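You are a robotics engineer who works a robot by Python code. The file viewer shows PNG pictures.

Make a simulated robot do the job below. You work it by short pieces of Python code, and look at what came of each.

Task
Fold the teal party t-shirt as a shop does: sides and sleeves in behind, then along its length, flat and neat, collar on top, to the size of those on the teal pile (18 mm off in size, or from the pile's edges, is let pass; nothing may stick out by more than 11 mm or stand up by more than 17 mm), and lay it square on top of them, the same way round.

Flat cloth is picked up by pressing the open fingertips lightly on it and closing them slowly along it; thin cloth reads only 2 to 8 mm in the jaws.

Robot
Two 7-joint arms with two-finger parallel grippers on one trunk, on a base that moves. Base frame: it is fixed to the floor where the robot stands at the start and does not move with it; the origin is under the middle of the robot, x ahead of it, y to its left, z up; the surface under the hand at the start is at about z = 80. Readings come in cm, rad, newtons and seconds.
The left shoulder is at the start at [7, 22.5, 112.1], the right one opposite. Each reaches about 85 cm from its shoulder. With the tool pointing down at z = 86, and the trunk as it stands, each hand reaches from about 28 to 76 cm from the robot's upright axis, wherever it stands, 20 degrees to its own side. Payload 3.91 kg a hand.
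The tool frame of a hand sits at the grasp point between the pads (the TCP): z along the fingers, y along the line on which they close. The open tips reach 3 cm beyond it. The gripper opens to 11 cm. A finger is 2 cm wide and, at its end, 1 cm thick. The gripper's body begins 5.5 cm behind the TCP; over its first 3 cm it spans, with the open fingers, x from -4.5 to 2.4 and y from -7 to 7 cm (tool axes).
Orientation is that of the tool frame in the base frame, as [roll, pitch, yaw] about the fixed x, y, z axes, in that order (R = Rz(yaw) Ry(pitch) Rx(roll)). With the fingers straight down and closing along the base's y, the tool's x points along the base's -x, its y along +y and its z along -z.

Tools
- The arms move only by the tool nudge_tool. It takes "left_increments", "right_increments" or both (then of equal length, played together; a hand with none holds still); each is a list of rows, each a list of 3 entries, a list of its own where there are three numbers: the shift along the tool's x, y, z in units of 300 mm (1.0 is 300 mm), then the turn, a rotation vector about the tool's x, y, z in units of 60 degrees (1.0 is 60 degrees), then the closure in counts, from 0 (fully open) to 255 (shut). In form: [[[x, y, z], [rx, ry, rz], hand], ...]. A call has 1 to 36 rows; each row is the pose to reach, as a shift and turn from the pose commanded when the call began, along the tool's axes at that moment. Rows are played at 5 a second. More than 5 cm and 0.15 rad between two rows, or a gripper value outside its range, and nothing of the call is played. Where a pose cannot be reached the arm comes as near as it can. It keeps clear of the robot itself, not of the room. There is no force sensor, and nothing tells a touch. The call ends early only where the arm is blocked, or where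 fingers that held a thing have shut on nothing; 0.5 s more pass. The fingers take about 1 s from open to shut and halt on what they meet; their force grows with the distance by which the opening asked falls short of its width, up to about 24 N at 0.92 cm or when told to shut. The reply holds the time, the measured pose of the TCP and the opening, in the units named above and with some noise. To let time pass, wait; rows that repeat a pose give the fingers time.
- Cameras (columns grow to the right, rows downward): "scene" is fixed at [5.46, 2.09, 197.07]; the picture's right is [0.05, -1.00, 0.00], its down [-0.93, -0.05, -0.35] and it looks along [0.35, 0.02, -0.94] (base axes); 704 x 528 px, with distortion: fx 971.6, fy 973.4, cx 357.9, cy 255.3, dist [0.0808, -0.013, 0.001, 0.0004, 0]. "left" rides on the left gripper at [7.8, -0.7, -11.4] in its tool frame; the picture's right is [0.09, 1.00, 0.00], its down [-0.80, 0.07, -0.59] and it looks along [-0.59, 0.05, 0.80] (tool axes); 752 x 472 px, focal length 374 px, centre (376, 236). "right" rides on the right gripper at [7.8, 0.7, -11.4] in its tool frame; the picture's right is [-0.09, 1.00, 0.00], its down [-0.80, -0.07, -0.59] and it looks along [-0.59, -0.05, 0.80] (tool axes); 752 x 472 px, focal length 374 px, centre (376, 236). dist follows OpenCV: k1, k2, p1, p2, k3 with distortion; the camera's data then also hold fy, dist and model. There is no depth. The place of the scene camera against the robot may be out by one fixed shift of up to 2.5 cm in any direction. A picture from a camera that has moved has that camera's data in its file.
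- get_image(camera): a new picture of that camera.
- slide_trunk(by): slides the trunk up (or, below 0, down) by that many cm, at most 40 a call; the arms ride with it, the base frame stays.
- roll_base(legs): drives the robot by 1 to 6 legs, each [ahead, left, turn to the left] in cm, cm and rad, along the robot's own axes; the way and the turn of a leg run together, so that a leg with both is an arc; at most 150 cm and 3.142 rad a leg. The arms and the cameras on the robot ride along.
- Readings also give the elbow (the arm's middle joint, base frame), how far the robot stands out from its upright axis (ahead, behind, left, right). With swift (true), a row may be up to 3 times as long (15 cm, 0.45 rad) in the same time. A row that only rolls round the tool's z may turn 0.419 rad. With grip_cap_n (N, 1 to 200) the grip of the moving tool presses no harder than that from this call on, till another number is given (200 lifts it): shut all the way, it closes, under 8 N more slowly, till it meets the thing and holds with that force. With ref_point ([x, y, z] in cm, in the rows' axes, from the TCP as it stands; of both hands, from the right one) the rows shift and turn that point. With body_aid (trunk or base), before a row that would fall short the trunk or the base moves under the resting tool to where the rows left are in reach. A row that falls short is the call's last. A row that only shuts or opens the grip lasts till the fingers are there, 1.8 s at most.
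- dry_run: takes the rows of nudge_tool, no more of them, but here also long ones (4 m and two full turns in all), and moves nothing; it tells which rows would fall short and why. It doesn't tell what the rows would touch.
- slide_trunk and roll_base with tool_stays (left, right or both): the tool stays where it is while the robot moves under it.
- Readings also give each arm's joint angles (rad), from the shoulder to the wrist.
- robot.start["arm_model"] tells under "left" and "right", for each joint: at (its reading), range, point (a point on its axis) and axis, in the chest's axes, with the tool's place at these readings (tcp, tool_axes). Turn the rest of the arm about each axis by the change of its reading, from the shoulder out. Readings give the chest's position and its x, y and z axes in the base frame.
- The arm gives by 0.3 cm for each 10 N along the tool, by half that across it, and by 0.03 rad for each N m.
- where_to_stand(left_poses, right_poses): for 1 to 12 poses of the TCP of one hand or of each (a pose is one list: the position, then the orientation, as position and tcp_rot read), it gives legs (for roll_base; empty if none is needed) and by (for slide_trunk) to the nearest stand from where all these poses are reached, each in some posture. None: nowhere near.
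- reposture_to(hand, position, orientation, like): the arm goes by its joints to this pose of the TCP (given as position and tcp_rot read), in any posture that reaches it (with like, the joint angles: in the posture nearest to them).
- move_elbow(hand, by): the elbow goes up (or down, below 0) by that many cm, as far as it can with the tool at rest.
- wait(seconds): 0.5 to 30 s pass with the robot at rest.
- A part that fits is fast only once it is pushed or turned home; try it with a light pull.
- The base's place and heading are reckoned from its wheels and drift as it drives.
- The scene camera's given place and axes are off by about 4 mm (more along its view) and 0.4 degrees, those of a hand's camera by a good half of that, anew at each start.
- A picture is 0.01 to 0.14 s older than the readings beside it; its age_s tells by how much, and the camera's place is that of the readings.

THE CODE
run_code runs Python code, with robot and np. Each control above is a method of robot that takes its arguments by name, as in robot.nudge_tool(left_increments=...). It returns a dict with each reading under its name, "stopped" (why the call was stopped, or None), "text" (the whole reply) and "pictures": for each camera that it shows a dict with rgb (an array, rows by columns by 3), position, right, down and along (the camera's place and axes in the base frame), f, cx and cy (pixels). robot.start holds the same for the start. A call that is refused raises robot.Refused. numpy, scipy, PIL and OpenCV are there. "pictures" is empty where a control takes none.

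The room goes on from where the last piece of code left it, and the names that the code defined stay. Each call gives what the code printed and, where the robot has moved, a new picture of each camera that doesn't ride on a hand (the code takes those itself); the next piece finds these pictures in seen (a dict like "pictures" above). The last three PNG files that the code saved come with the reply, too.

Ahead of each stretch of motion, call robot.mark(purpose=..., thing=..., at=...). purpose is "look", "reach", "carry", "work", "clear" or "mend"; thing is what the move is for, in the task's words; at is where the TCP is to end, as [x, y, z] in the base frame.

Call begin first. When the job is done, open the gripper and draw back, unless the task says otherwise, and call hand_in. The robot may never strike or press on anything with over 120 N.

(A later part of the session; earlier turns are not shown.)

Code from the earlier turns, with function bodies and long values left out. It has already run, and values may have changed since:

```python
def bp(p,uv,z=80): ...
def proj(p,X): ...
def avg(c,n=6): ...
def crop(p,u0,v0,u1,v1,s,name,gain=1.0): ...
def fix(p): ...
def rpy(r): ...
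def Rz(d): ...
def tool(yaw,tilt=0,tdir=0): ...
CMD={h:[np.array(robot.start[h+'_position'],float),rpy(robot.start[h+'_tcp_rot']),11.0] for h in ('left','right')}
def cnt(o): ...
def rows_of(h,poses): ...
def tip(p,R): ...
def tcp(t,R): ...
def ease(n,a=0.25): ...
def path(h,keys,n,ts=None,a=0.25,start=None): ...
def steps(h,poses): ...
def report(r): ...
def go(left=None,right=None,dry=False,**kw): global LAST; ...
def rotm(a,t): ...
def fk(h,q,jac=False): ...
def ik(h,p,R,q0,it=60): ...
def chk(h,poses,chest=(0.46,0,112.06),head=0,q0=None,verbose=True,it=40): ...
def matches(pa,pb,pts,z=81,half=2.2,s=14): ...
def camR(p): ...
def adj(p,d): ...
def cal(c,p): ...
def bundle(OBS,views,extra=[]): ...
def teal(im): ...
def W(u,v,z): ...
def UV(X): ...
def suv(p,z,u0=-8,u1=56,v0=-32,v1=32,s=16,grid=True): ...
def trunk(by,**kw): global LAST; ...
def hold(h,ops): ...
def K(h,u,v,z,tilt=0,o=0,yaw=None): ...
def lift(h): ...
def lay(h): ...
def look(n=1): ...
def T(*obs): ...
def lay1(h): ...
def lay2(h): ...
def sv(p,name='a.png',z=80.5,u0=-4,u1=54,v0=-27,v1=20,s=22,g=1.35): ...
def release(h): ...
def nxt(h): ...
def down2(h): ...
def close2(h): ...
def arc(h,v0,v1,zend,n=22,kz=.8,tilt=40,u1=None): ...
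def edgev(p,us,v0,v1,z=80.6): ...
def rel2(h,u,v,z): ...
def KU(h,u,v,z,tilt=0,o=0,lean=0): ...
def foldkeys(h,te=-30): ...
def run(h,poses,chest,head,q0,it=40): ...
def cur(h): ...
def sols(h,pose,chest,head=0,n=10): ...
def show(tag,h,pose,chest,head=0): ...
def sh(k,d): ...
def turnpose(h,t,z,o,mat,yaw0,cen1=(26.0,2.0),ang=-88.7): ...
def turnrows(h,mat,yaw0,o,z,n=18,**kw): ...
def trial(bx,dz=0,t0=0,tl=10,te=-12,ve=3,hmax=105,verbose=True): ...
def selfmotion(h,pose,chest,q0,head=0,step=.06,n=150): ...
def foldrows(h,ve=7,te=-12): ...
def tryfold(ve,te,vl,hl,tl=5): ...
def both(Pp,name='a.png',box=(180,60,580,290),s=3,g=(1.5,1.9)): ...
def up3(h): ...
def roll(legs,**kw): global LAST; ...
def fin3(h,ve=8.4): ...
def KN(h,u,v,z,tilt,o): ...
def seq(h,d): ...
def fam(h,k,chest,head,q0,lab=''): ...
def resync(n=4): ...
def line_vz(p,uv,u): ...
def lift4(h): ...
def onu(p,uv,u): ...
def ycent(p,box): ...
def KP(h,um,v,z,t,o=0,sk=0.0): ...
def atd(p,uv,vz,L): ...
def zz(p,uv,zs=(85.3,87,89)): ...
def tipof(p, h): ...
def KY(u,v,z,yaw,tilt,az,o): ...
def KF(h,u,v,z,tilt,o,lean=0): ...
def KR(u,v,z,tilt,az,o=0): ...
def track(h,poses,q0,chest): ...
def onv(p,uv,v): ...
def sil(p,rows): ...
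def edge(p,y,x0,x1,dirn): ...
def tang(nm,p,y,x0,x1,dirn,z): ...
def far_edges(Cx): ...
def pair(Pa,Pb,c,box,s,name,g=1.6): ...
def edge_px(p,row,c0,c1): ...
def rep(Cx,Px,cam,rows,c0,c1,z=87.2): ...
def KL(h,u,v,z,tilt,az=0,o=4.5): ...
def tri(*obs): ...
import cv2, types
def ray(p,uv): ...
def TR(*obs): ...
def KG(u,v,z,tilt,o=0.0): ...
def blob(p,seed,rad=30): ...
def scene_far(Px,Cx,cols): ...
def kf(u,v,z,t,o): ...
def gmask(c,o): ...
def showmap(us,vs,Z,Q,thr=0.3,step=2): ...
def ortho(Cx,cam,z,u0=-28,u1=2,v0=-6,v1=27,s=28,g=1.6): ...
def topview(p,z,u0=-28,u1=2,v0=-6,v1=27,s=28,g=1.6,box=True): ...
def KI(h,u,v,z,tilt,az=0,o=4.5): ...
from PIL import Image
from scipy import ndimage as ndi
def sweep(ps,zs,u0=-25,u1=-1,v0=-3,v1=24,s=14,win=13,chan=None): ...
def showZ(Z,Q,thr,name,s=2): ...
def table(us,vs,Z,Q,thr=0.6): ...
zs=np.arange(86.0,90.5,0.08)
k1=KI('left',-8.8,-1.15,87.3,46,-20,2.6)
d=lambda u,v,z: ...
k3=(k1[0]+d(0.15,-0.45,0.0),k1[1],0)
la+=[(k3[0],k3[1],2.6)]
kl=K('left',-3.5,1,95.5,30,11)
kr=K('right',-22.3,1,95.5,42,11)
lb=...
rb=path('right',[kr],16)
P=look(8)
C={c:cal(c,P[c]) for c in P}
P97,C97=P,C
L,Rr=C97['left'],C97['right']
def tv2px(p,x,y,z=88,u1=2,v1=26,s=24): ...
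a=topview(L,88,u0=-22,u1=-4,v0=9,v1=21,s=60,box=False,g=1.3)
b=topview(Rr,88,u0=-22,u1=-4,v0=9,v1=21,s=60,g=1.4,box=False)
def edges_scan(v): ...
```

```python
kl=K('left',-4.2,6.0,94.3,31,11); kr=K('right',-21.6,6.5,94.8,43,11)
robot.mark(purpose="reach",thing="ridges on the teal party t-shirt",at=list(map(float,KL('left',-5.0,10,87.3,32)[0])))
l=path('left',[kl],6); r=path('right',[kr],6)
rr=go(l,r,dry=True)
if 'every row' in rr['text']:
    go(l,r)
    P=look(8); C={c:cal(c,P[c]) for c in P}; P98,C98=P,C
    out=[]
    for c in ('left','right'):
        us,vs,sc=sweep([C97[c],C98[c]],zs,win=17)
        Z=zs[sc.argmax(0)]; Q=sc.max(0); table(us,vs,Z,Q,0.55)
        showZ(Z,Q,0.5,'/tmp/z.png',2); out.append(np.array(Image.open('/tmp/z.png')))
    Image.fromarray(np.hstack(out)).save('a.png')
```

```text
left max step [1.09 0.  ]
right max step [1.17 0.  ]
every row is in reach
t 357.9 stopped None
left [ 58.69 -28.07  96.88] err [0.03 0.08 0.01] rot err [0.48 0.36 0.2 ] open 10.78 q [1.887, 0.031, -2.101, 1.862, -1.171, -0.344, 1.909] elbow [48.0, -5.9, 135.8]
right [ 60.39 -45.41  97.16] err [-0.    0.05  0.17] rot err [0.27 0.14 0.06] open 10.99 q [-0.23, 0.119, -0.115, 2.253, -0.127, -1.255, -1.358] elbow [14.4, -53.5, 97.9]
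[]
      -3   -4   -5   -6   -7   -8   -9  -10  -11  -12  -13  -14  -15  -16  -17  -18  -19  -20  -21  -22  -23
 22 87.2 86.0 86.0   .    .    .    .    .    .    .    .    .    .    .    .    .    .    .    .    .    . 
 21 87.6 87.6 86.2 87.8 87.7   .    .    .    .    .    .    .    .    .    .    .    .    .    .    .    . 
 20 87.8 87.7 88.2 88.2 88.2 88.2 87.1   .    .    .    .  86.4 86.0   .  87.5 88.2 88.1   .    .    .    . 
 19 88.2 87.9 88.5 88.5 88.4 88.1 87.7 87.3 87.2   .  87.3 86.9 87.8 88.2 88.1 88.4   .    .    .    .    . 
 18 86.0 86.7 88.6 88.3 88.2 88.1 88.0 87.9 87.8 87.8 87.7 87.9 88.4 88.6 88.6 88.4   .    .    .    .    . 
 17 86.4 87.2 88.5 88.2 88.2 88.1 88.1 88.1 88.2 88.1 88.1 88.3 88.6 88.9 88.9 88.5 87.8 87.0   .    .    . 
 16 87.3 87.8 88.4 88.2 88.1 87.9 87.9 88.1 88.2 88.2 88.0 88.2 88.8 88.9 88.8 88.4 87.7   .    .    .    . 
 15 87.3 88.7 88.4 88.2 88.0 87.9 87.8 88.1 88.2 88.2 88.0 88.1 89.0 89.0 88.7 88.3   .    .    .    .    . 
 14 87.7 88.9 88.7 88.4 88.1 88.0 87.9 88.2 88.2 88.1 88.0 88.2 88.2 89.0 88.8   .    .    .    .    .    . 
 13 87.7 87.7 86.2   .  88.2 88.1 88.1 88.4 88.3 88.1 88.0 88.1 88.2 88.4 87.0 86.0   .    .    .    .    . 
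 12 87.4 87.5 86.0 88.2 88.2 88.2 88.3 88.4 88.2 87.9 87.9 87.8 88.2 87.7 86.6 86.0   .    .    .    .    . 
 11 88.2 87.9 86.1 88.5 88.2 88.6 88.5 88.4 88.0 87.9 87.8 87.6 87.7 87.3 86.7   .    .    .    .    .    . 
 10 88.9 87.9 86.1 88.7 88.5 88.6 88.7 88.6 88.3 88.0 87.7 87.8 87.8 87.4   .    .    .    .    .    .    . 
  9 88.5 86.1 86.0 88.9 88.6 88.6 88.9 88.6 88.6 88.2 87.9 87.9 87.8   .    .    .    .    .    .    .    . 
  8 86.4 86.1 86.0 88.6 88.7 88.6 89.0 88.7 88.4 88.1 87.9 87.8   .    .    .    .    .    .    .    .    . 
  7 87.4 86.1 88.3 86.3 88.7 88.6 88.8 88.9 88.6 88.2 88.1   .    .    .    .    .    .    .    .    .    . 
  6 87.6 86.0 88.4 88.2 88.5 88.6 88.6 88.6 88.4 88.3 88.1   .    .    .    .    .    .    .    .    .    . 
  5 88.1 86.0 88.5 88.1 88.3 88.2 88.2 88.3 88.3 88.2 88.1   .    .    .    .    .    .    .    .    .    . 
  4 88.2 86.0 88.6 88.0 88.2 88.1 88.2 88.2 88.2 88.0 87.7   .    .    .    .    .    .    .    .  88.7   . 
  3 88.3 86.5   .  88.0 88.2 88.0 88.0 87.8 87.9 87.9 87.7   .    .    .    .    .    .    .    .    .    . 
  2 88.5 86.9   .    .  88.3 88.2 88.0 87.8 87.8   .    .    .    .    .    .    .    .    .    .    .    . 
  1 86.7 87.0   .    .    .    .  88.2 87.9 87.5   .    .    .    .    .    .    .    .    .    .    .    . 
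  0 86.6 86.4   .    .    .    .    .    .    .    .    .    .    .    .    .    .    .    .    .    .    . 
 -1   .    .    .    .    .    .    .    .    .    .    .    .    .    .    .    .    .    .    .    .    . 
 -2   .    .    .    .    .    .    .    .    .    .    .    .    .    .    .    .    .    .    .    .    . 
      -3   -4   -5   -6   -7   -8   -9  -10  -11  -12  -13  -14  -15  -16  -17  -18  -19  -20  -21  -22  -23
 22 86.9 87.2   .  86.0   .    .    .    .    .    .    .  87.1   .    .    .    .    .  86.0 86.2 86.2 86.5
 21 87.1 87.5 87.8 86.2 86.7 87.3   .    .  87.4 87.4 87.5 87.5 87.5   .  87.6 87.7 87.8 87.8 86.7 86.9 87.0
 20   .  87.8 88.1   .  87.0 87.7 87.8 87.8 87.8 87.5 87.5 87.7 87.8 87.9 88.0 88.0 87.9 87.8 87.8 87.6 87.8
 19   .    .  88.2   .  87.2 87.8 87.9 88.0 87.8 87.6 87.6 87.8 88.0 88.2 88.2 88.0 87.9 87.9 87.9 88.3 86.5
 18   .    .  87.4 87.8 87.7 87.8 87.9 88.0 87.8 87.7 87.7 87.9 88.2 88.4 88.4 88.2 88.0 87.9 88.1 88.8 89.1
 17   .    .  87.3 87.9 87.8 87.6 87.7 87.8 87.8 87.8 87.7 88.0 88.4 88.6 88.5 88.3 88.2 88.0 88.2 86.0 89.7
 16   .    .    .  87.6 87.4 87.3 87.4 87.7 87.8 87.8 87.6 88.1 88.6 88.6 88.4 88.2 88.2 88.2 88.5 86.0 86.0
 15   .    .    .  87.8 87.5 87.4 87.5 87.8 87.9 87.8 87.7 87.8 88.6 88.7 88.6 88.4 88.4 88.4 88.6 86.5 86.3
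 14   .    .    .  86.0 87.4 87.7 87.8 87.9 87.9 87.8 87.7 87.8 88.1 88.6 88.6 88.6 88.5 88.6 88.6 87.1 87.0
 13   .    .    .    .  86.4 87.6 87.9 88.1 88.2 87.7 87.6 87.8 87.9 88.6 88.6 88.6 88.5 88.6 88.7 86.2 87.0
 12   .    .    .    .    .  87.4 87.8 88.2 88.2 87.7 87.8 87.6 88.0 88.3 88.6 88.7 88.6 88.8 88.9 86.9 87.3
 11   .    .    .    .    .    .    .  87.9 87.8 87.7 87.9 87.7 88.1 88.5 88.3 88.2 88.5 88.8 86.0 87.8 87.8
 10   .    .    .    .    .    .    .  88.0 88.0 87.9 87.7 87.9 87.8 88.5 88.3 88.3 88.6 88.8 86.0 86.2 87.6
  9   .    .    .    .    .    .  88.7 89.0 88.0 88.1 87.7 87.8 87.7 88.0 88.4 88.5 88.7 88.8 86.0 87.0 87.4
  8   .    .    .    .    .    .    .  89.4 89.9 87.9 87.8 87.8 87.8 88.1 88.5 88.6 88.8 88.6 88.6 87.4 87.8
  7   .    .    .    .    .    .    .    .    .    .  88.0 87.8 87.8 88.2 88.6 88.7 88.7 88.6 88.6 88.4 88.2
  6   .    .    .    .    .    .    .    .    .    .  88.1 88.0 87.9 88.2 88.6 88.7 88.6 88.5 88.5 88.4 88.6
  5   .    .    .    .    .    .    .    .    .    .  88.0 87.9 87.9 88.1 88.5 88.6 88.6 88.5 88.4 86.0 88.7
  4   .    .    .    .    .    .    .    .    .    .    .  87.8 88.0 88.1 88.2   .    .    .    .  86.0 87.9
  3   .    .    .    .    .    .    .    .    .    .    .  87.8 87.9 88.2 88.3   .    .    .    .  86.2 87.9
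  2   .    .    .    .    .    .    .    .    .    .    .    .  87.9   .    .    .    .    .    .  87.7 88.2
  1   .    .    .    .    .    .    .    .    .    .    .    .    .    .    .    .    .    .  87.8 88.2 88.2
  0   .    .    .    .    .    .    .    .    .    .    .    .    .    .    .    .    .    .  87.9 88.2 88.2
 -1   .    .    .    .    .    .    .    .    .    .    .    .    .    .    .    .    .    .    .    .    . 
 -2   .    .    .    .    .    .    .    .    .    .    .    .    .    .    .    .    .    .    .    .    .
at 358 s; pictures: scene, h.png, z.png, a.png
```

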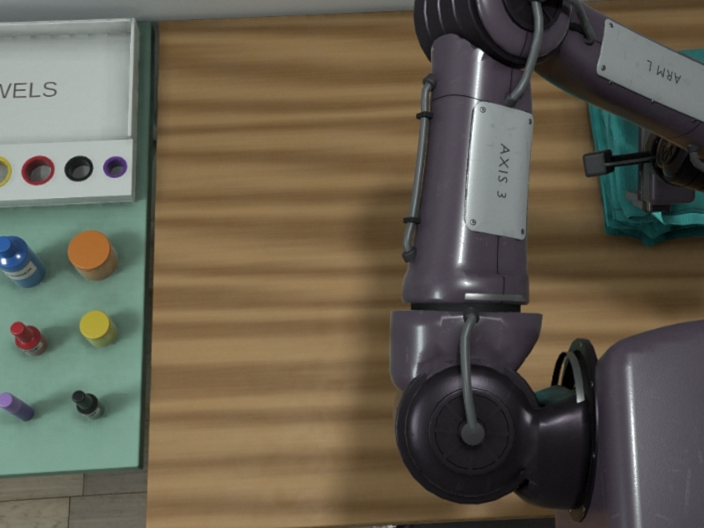

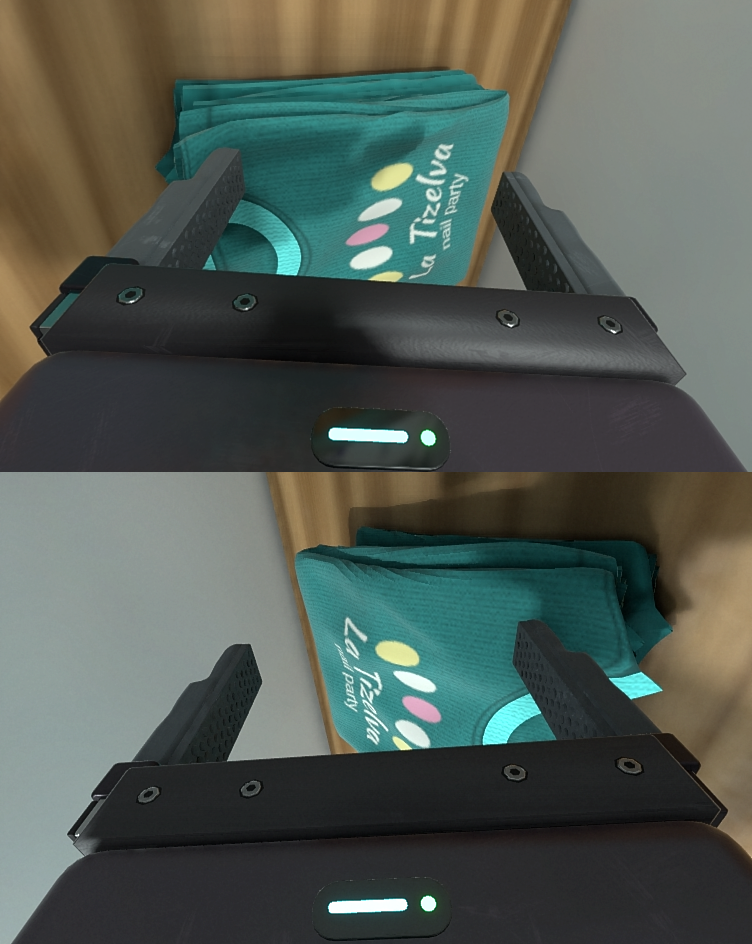

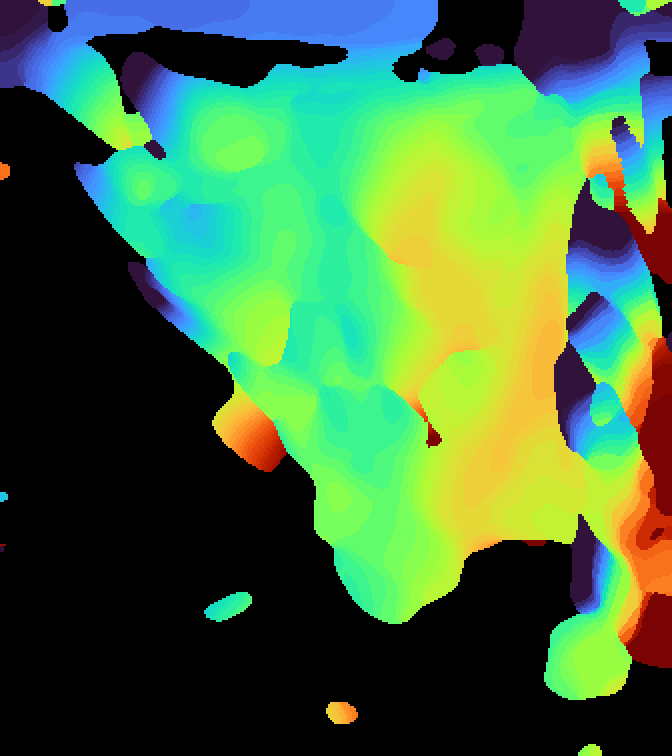

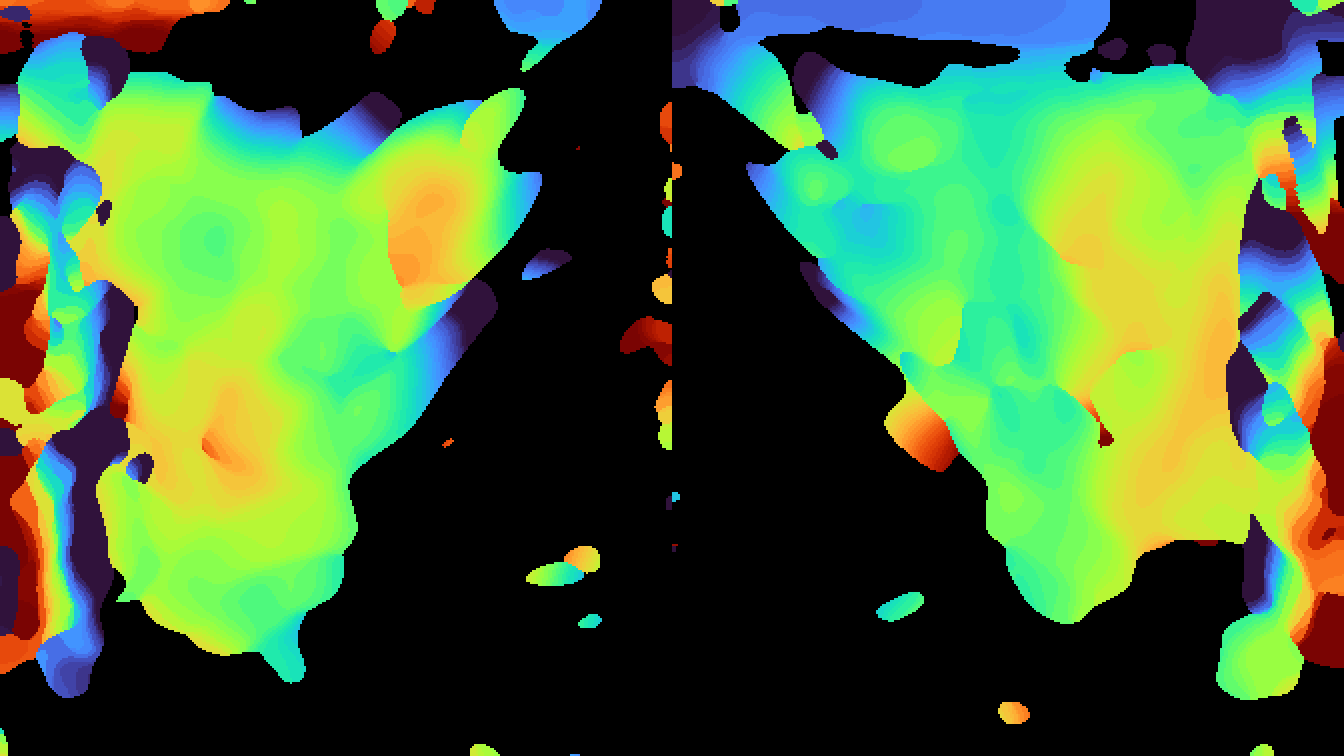

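```python
crop(P98['right'],540,50,700,260,6,'a.png',1.8)
R8=C98['right']; L8=C98['left']
print(zz(R8,(662,219),(86.2,86.8,87.4,88,88.6)))
print(zz(R8,(641,200),(86.2,86.8,87.4,88,88.6)))
a=topview(L8,88,v0=-6,v1=26,s=24); b=topview(R8,88,v0=-6,v1=26,s=24,g=1.9)
Image.fromarray(np.hstack([a,b])).save('b.png')
```

```text
[array([-18.1,  -2.7,  86.2]), array([-18.4,  -2.8,  86.8]), array([-18.8,  -2.8,  87.4]), array([-19.1,  -2.8,  88. ]), array([-19.5,  -2.8,  88.6])]
[array([-18.8,  -1.7,  86.2]), array([-19.1,  -1.7,  86.8]), array([-19.4,  -1.8,  87.4]), array([-19.8,  -1.8,  88. ]), array([-20.1,  -1.9,  88.6])]
at 358 s; pictures: a.png, b.png
```

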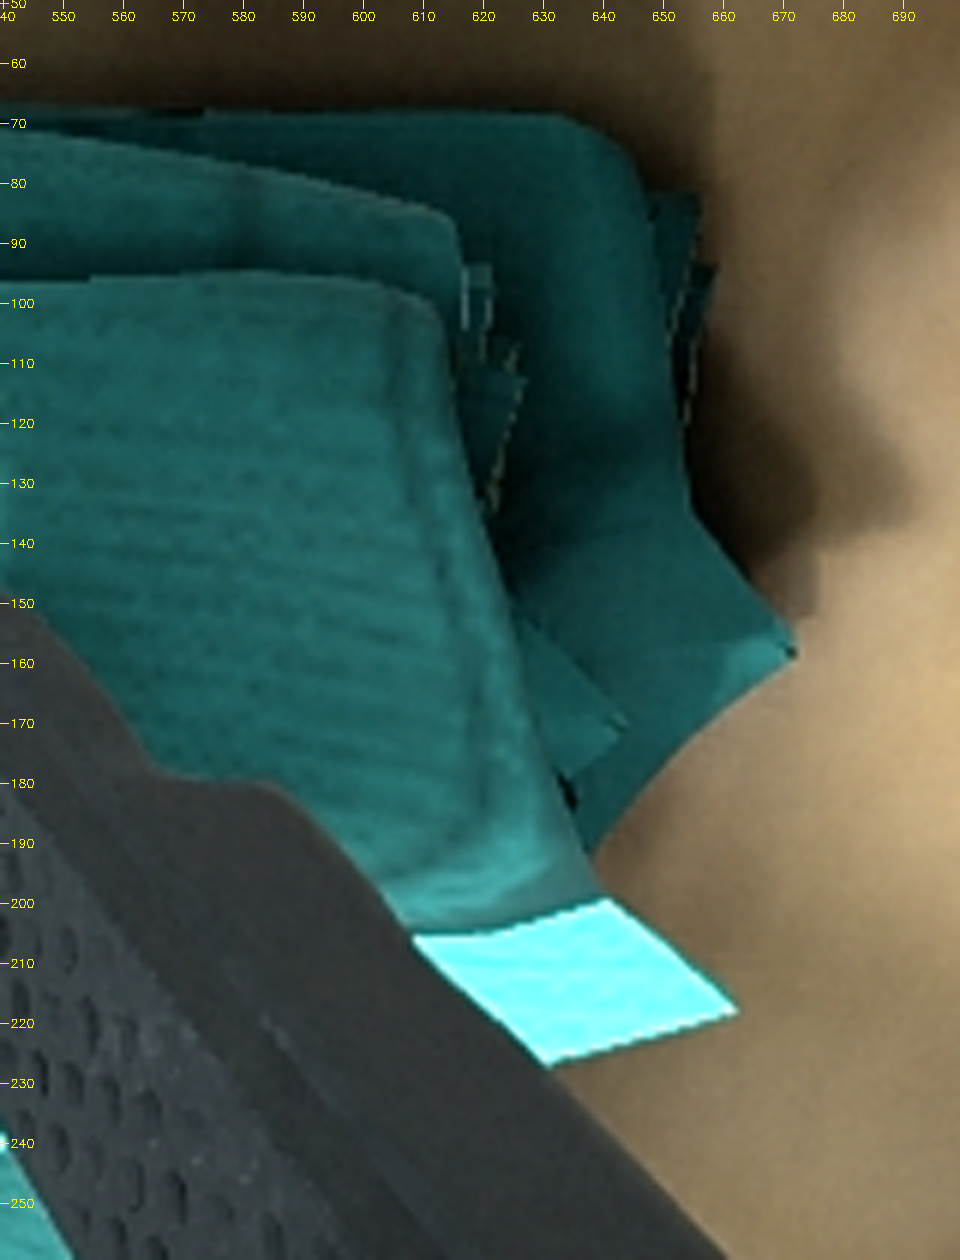

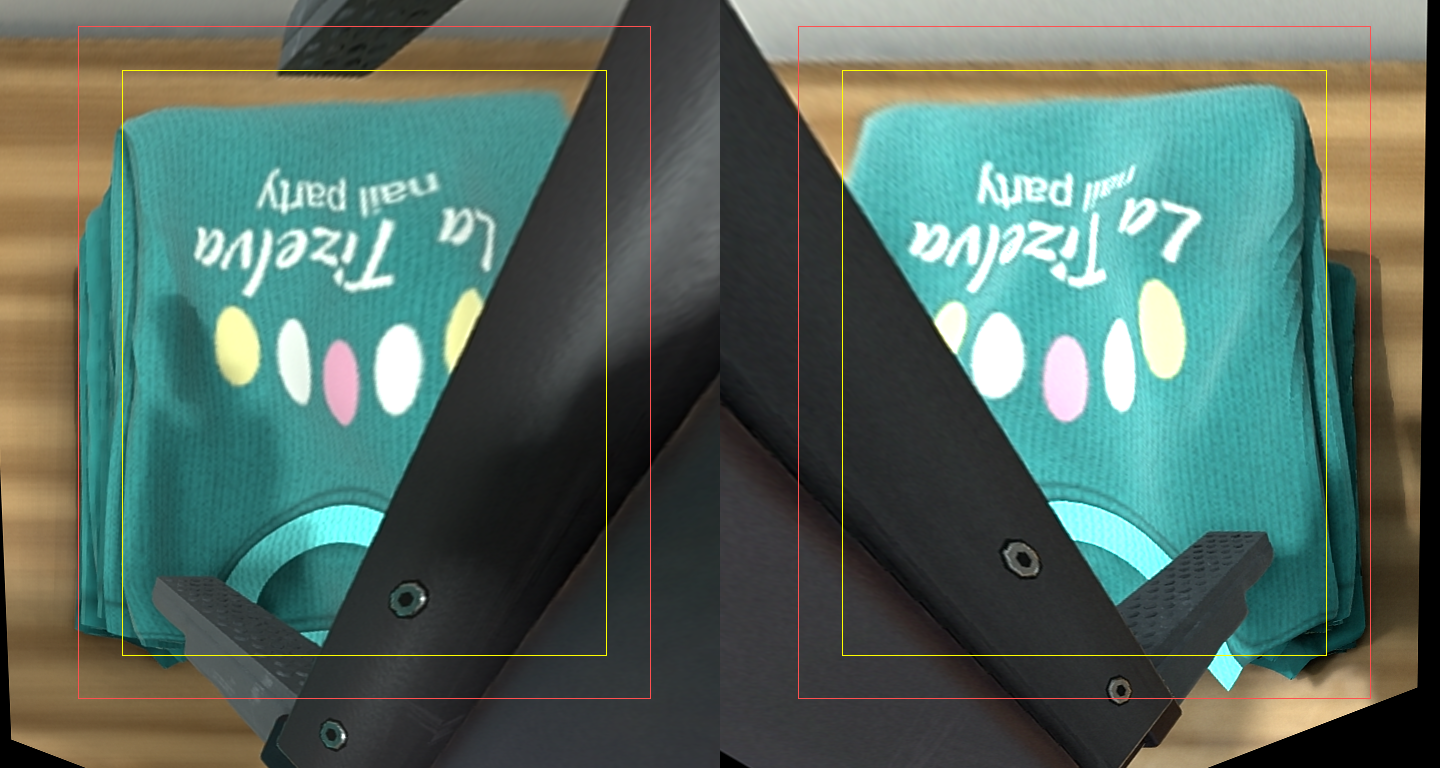

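```python
kl=KL('left',-6.0,12.5,87.35,32,0,11); kr=KL('right',-19.6,12.5,87.2,43,0,11)
robot.mark(purpose="reach",thing="teal party t-shirt's top half",at=list(map(float,kl[0])))
l=path('left',[KL('left',-6.0,12.0,90.0,32,0,11),KL('left',-6.0,12.5,88.6,32,0,11),kl],15,ts=[3,4,5.5])
r=path('right',[KL('right',-19.7,12.0,90.0,43,0,11),KL('right',-19.6,12.5,88.6,43,0,11),kr],15,ts=[3,4,5.5])
rr=go(l+[KL('left',-5.7,13.3,87.35,32,0,11)],r+[KL('right',-20.1,13.7,87.2,43,0,11)],dry=True)
if 'every row' in rr['text']:
    go(l,r)
    P=look(6); C={c:cal(c,P[c]) for c in P}; P99,C99=P,C
    a=topview(C['left'],88,v0=-6,v1=26,s=24); b=topview(C['right'],88,v0=-6,v1=26,s=24,g=1.9)
    Image.fromarray(np.hstack([a,b])).save('b.png')
```

```text
left max step [2.3 0. ]
right max step [2.05 0.  ]
every row is in reach
t 361.3 stopped None
left [ 70.75 -28.64  93.31] err [ 0.    0.11 -0.03] rot err [0.54 0.34 0.31] open 10.75 q [1.765, -0.033, -2.217, 1.395, -0.956, -0.258, 1.557] elbow [48.8, -7.7, 132.0]
right [ 70.91 -42.36  94.02] err [0.01 0.04 0.19] rot err [0.27 0.14 0.06] open 10.97 q [0.106, 0.119, -0.241, 1.841, -0.045, -1.171, -1.335] elbow [24.4, -53.3, 97.9]
[]
at 361 s; pictures: scene, s.png, h.png, b.png
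```

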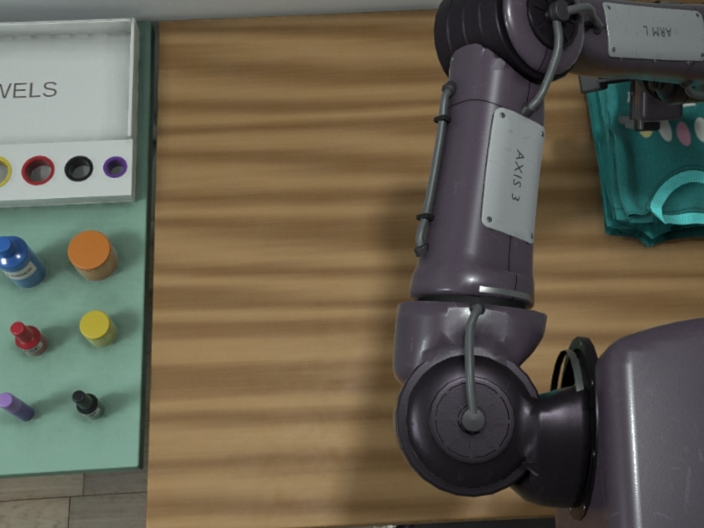

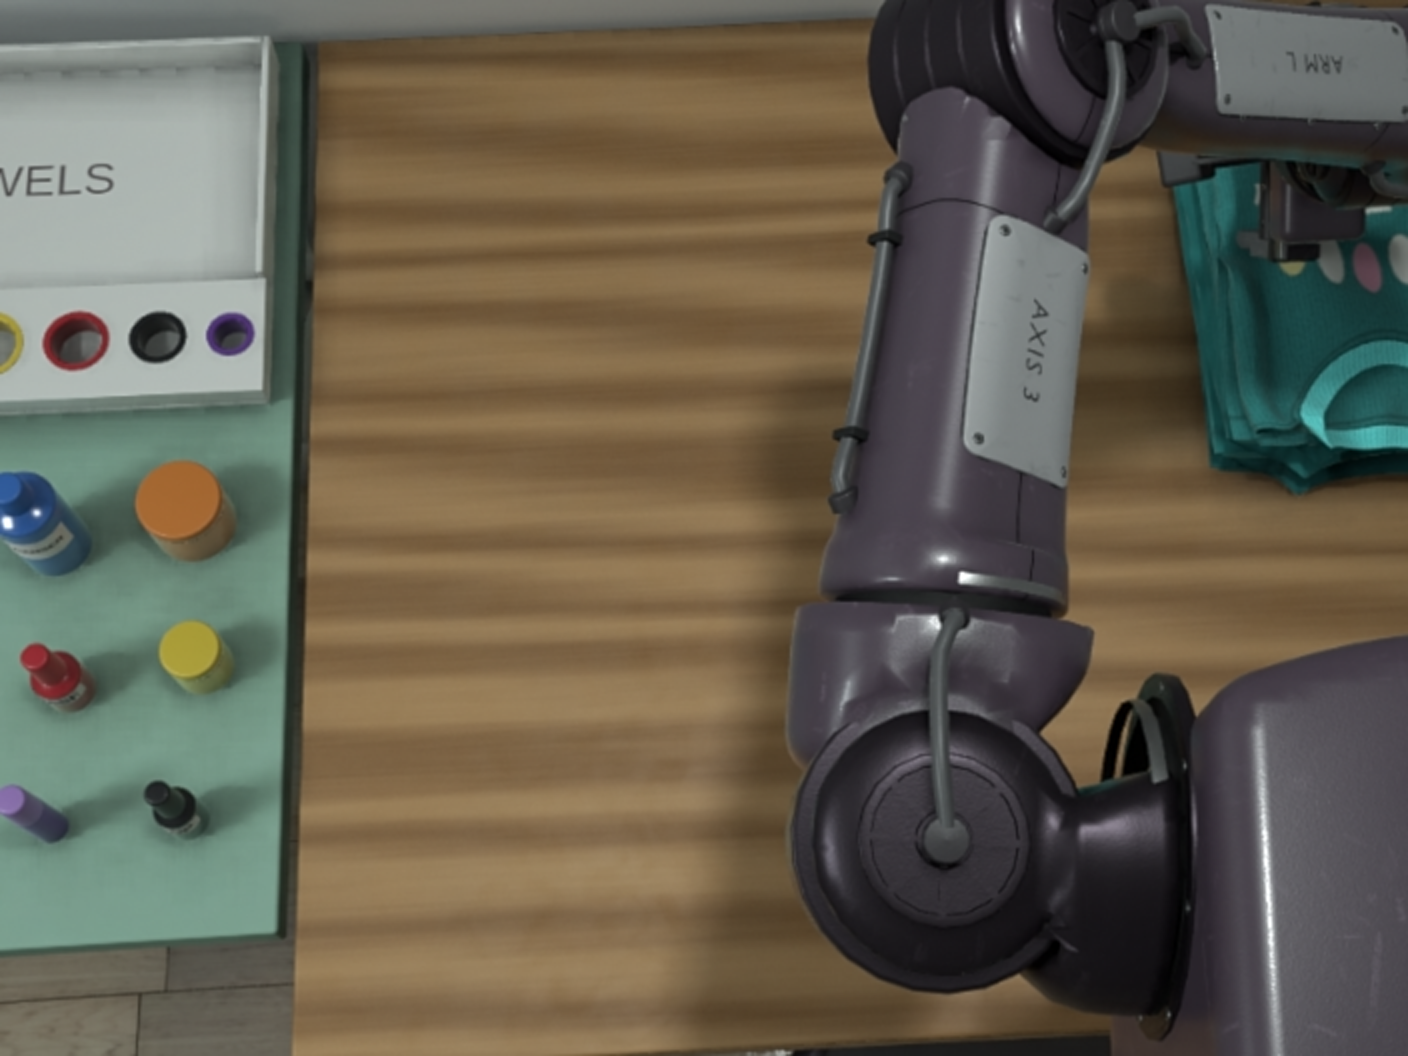

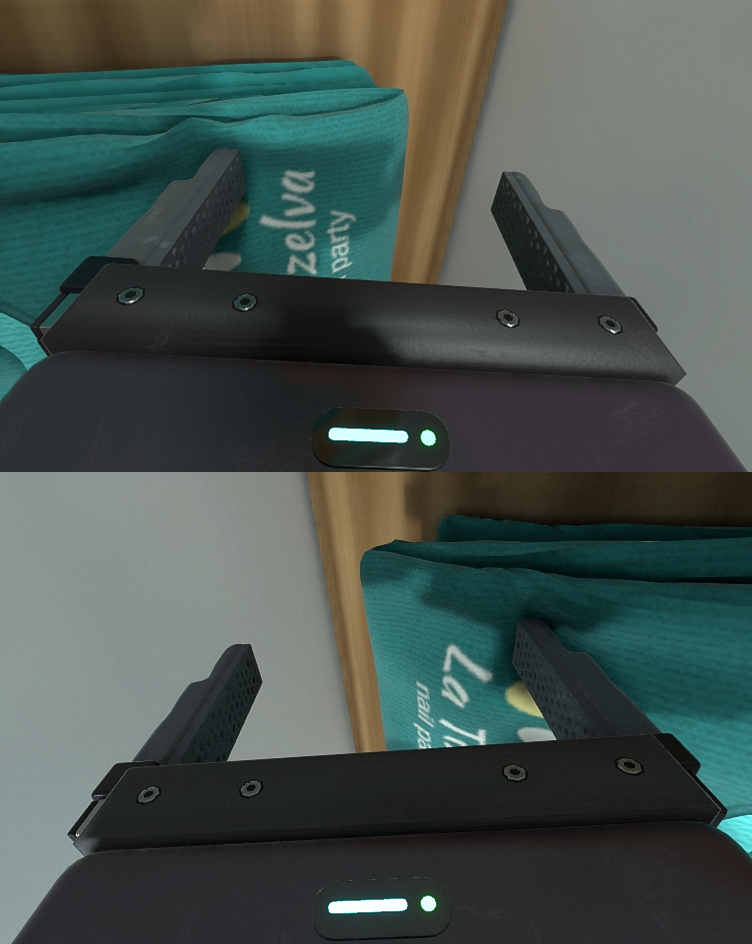

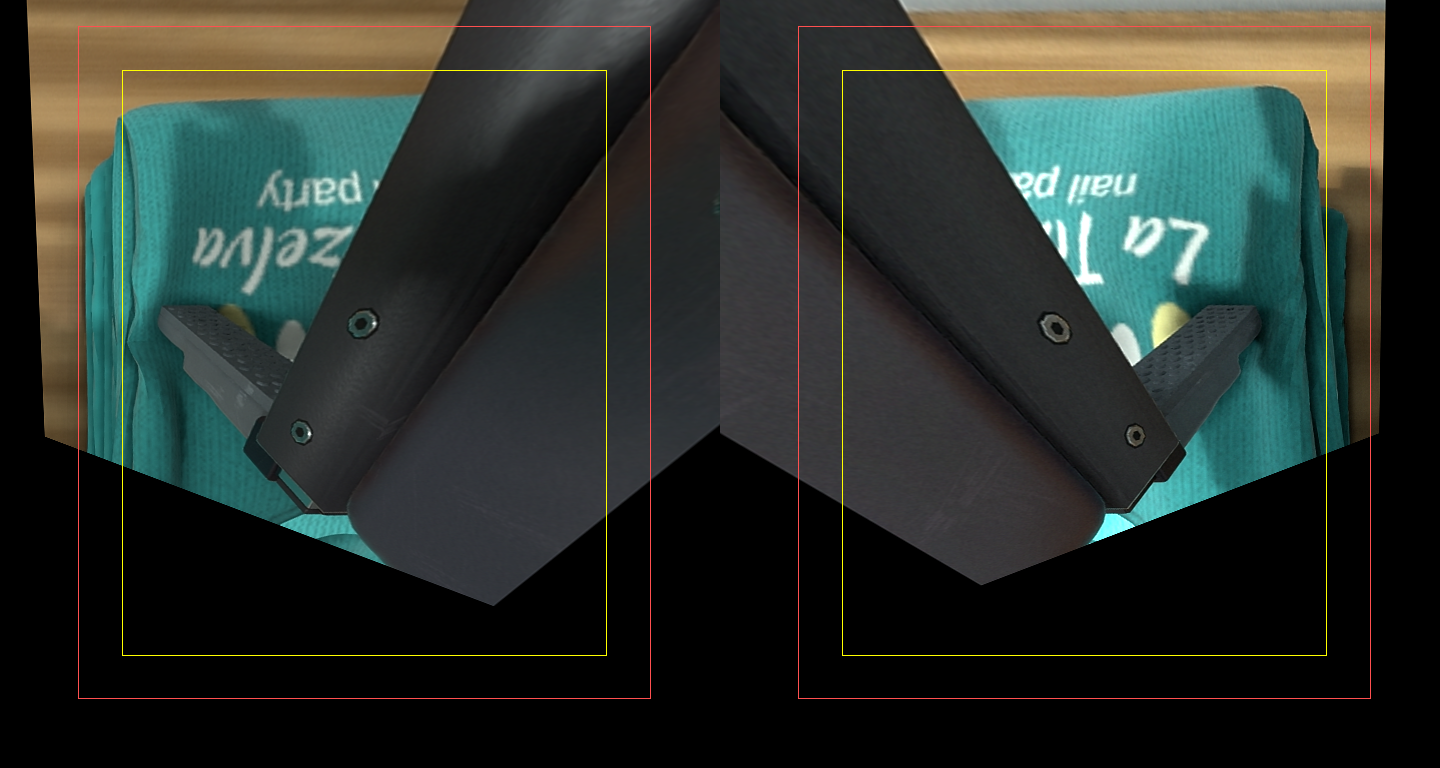

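```python
kl=KL('left',-5.75,13.25,87.18,32,0,11); kr=KL('right',-20.0,13.65,87.0,43,0,11)
robot.mark(purpose="work",thing="teal party t-shirt's top half",at=list(map(float,kl[0])))
l=path('left',[KL('left',-6.0,12.52,87.19,32,0,11),kl],9,ts=[1,3.5])
r=path('right',[KL('right',-19.6,12.52,87.01,43,0,11),kr],9,ts=[1,3.5])
go(l,r)
P=look(6); C={c:cal(c,P[c]) for c in P}; P100,C100=P,C
a=topview(C['left'],88,v0=-6,v1=26,s=24); b=topview(C['right'],88,v0=-6,v1=26,s=24,g=1.9)
Image.fromarray(np.hstack([a,b])).save('b.png')
pair(P99,P100,'scene',(590,150,704,255),6,'a.png',1.7)
```

```text
t 363.5 stopped None
left [ 71.43 -28.33  93.18] err [-0.04  0.09  0.01] rot err [0.53 0.45 0.31] open 10.75 q [1.738, -0.012, -2.19, 1.367, -0.965, -0.271, 1.51] elbow [48.9, -7.1, 131.2]
right [ 72.01 -42.66  93.86] err [-0.07  0.03  0.23] rot err [0.26 0.25 0.06] open 10.97 q [0.136, 0.105, -0.22, 1.799, -0.066, -1.164, -1.339] elbow [25.3, -52.9, 98.0]
[]
at 364 s; pictures: scene, t1.png, t2.png, a.png
```

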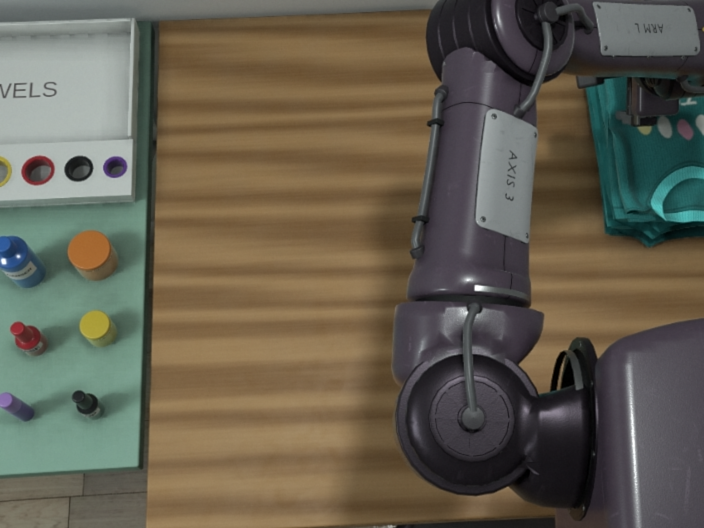

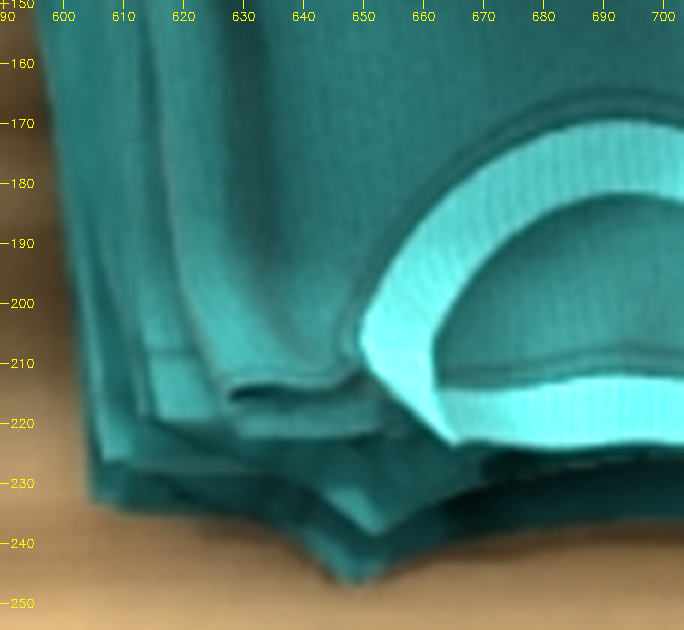

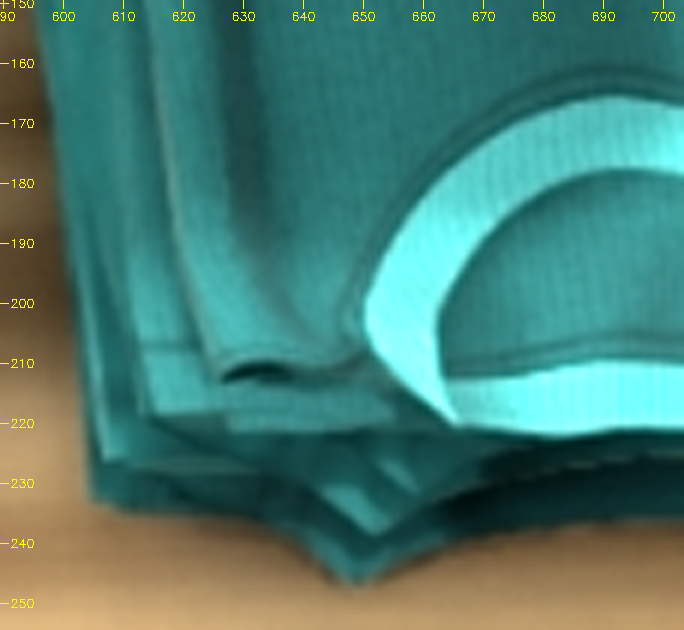

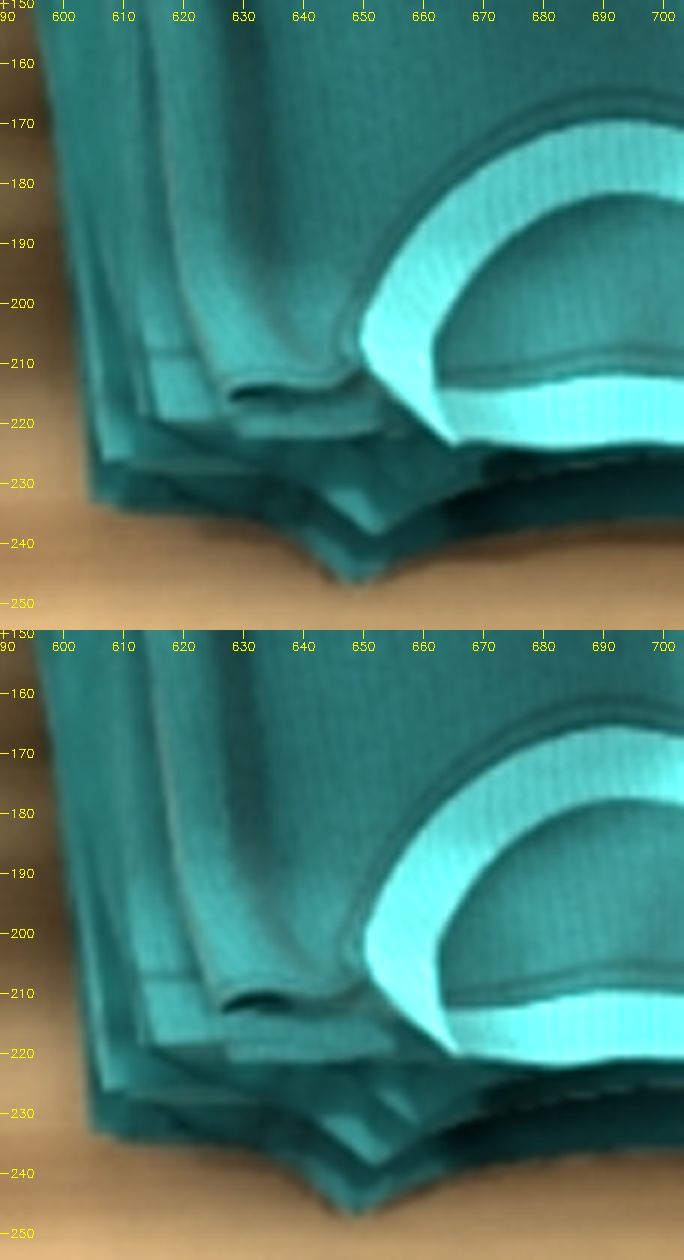

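```python
a=topview(C100['left'],88,v0=5,v1=26,s=24); b=topview(C100['right'],88,v0=5,v1=26,s=24,g=1.9)
a0=topview(C99['left'],88,v0=5,v1=26,s=24); b0=topview(C99['right'],88,v0=5,v1=26,s=24,g=1.9)
Image.fromarray(np.vstack([np.hstack([a0,b0]),np.hstack([a,b])])).save('b.png')
Image.fromarray(np.clip(np.vstack([P100['left']['rgb'],P100['right']['rgb']])*1.5,0,255).astype(np.uint8)).save('h.png')
```

```text
at 364 s; pictures: b.png, h.png
```

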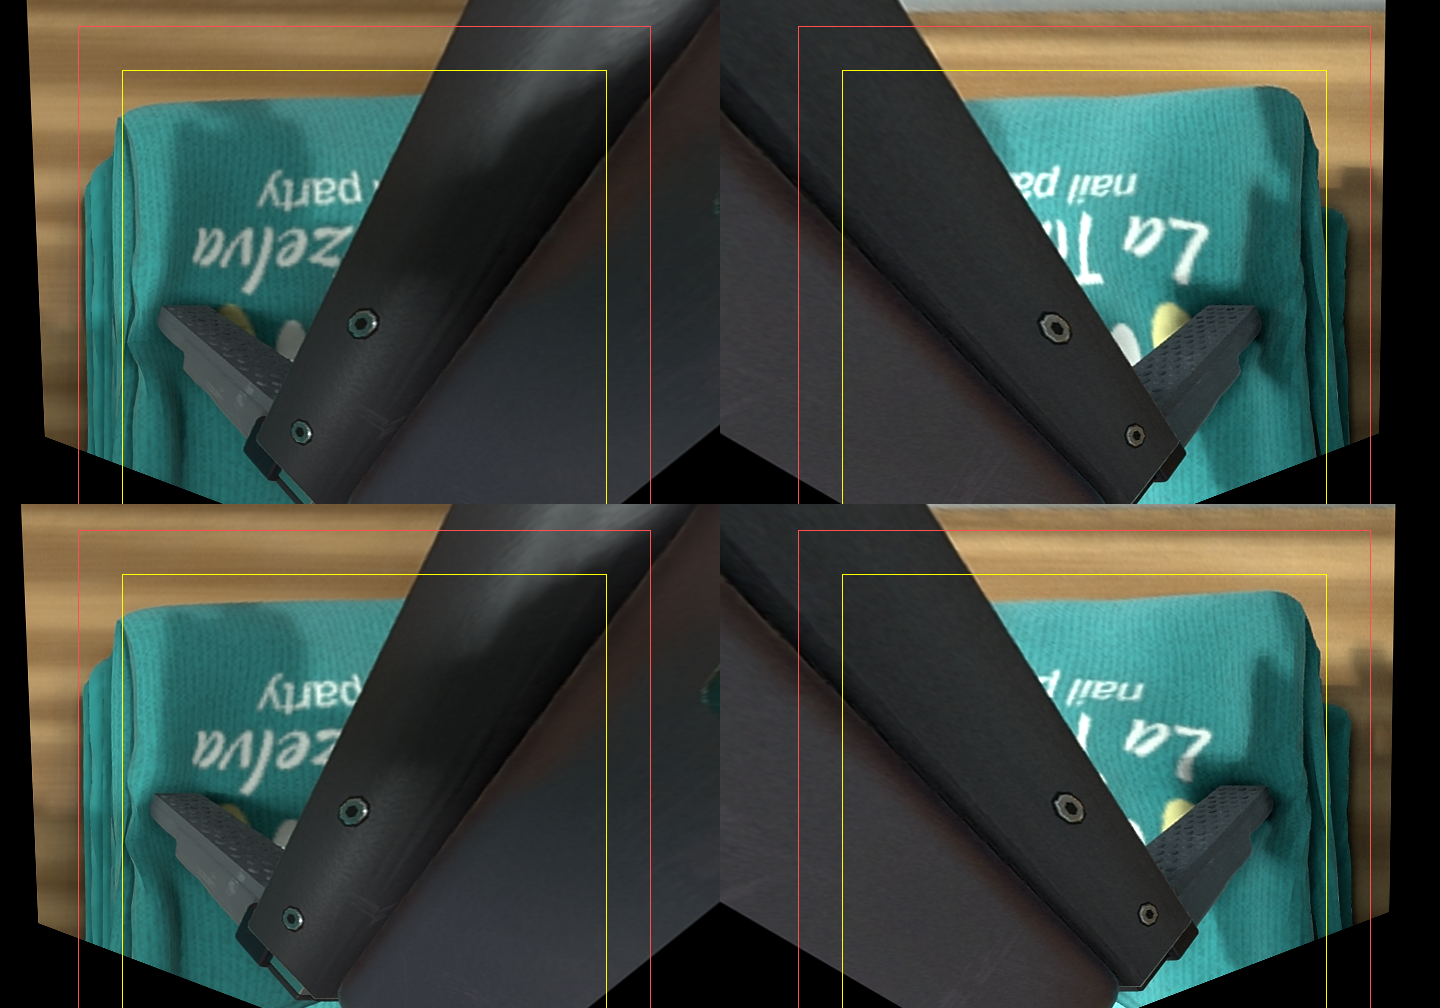

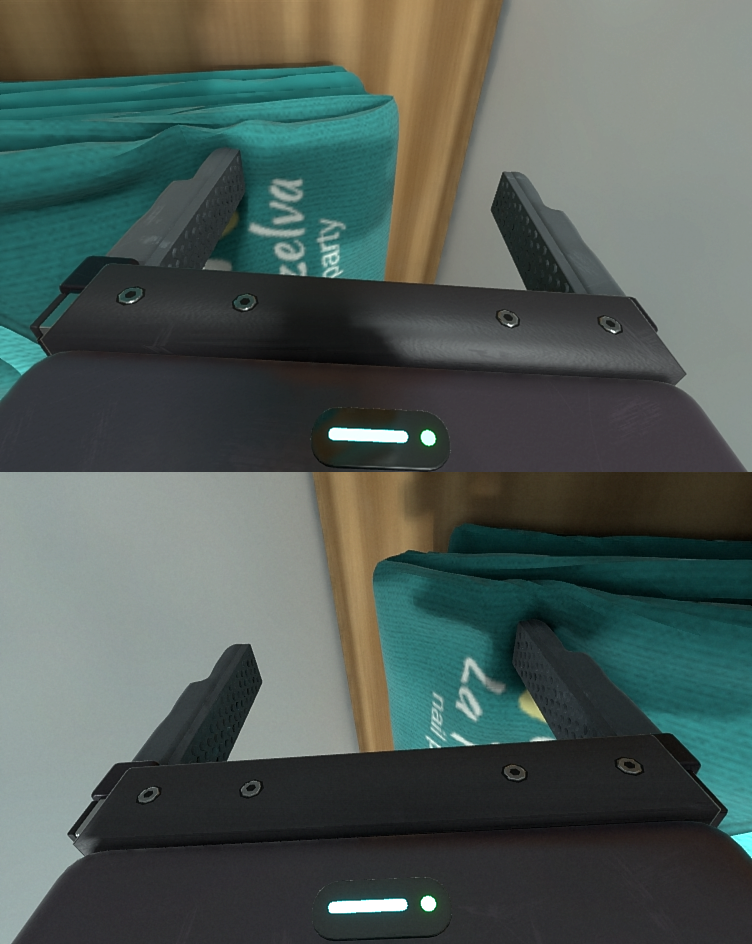

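```python
kl=KL('left',-6.0,19.0,87.1,30,0,11); kr=KL('right',-19.0,19.3,86.92,41,0,11)
robot.mark(purpose="reach",thing="teal party t-shirt's far fold",at=list(map(float,kl[0])))
l=path('left',[KL('left',-5.75,13.4,88.9,32,0,11),KL('left',-5.9,16.2,89.9,31,0,11),KL('left',-6.0,18.9,88.8,30,0,11),kl],16,ts=[1.2,2.3,3.4,5.2])
r=path('right',[KL('right',-20.0,13.8,88.9,43,0,11),KL('right',-19.5,16.5,89.9,42,0,11),KL('right',-19.0,19.2,88.8,41,0,11),kr],16,ts=[1.2,2.3,3.4,5.2])
rr=go(l+[KL('left',-5.9,20.2,87.1,30,0,11)],r+[KL('right',-19.3,20.5,86.92,41,0,11)],dry=True)
if 'every row' in rr['text']:
    go(l,r)
    P=look(6); C={c:cal(c,P[c]) for c in P}; P101,C101=P,C
    a=topview(C['left'],87.6,v0=5,v1=26,s=24); b=topview(C['right'],87.6,v0=5,v1=26,s=24,g=1.9)
    a0=topview(C100['left'],87.6,v0=5,v1=26,s=24); b0=topview(C100['right'],87.6,v0=5,v1=26,s=24,g=1.9)
    pair(P99,P101,'scene',(590,150,704,255),6,'a.png',1.7)
    Image.fromarray(np.vstack([np.hstack([a0,b0]),np.hstack([a,b])])).save('b.png')
    Image.fromarray(np.clip(np.vstack([P['left']['rgb'],P['right']['rgb']])*1.5,0,255).astype(np.uint8)).save('h.png')
```

```text
left max step [1.4  0.01]
right max step [1.42 0.01]
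every row is in reach
t 367.0 stopped None
left [ 77.43 -27.99  92.98] err [0.01 0.09 0.03] rot err [ 0.26  0.31 -0.03] open 10.75 q [1.637, -0.044, -2.136, 1.052, -0.941, -0.171, 1.267] elbow [49.1, -8.2, 128.4]
right [ 77.81 -41.04  93.69] err [-0.02  0.06  0.24] rot err [ 0.53 -0.12  0.06] open 10.97 q [0.339, 0.059, -0.244, 1.548, -0.079, -1.145, -1.321] elbow [31.1, -51.5, 99.9]
[]
at 367 s; pictures: scene, a.png, b.png, h.png
```

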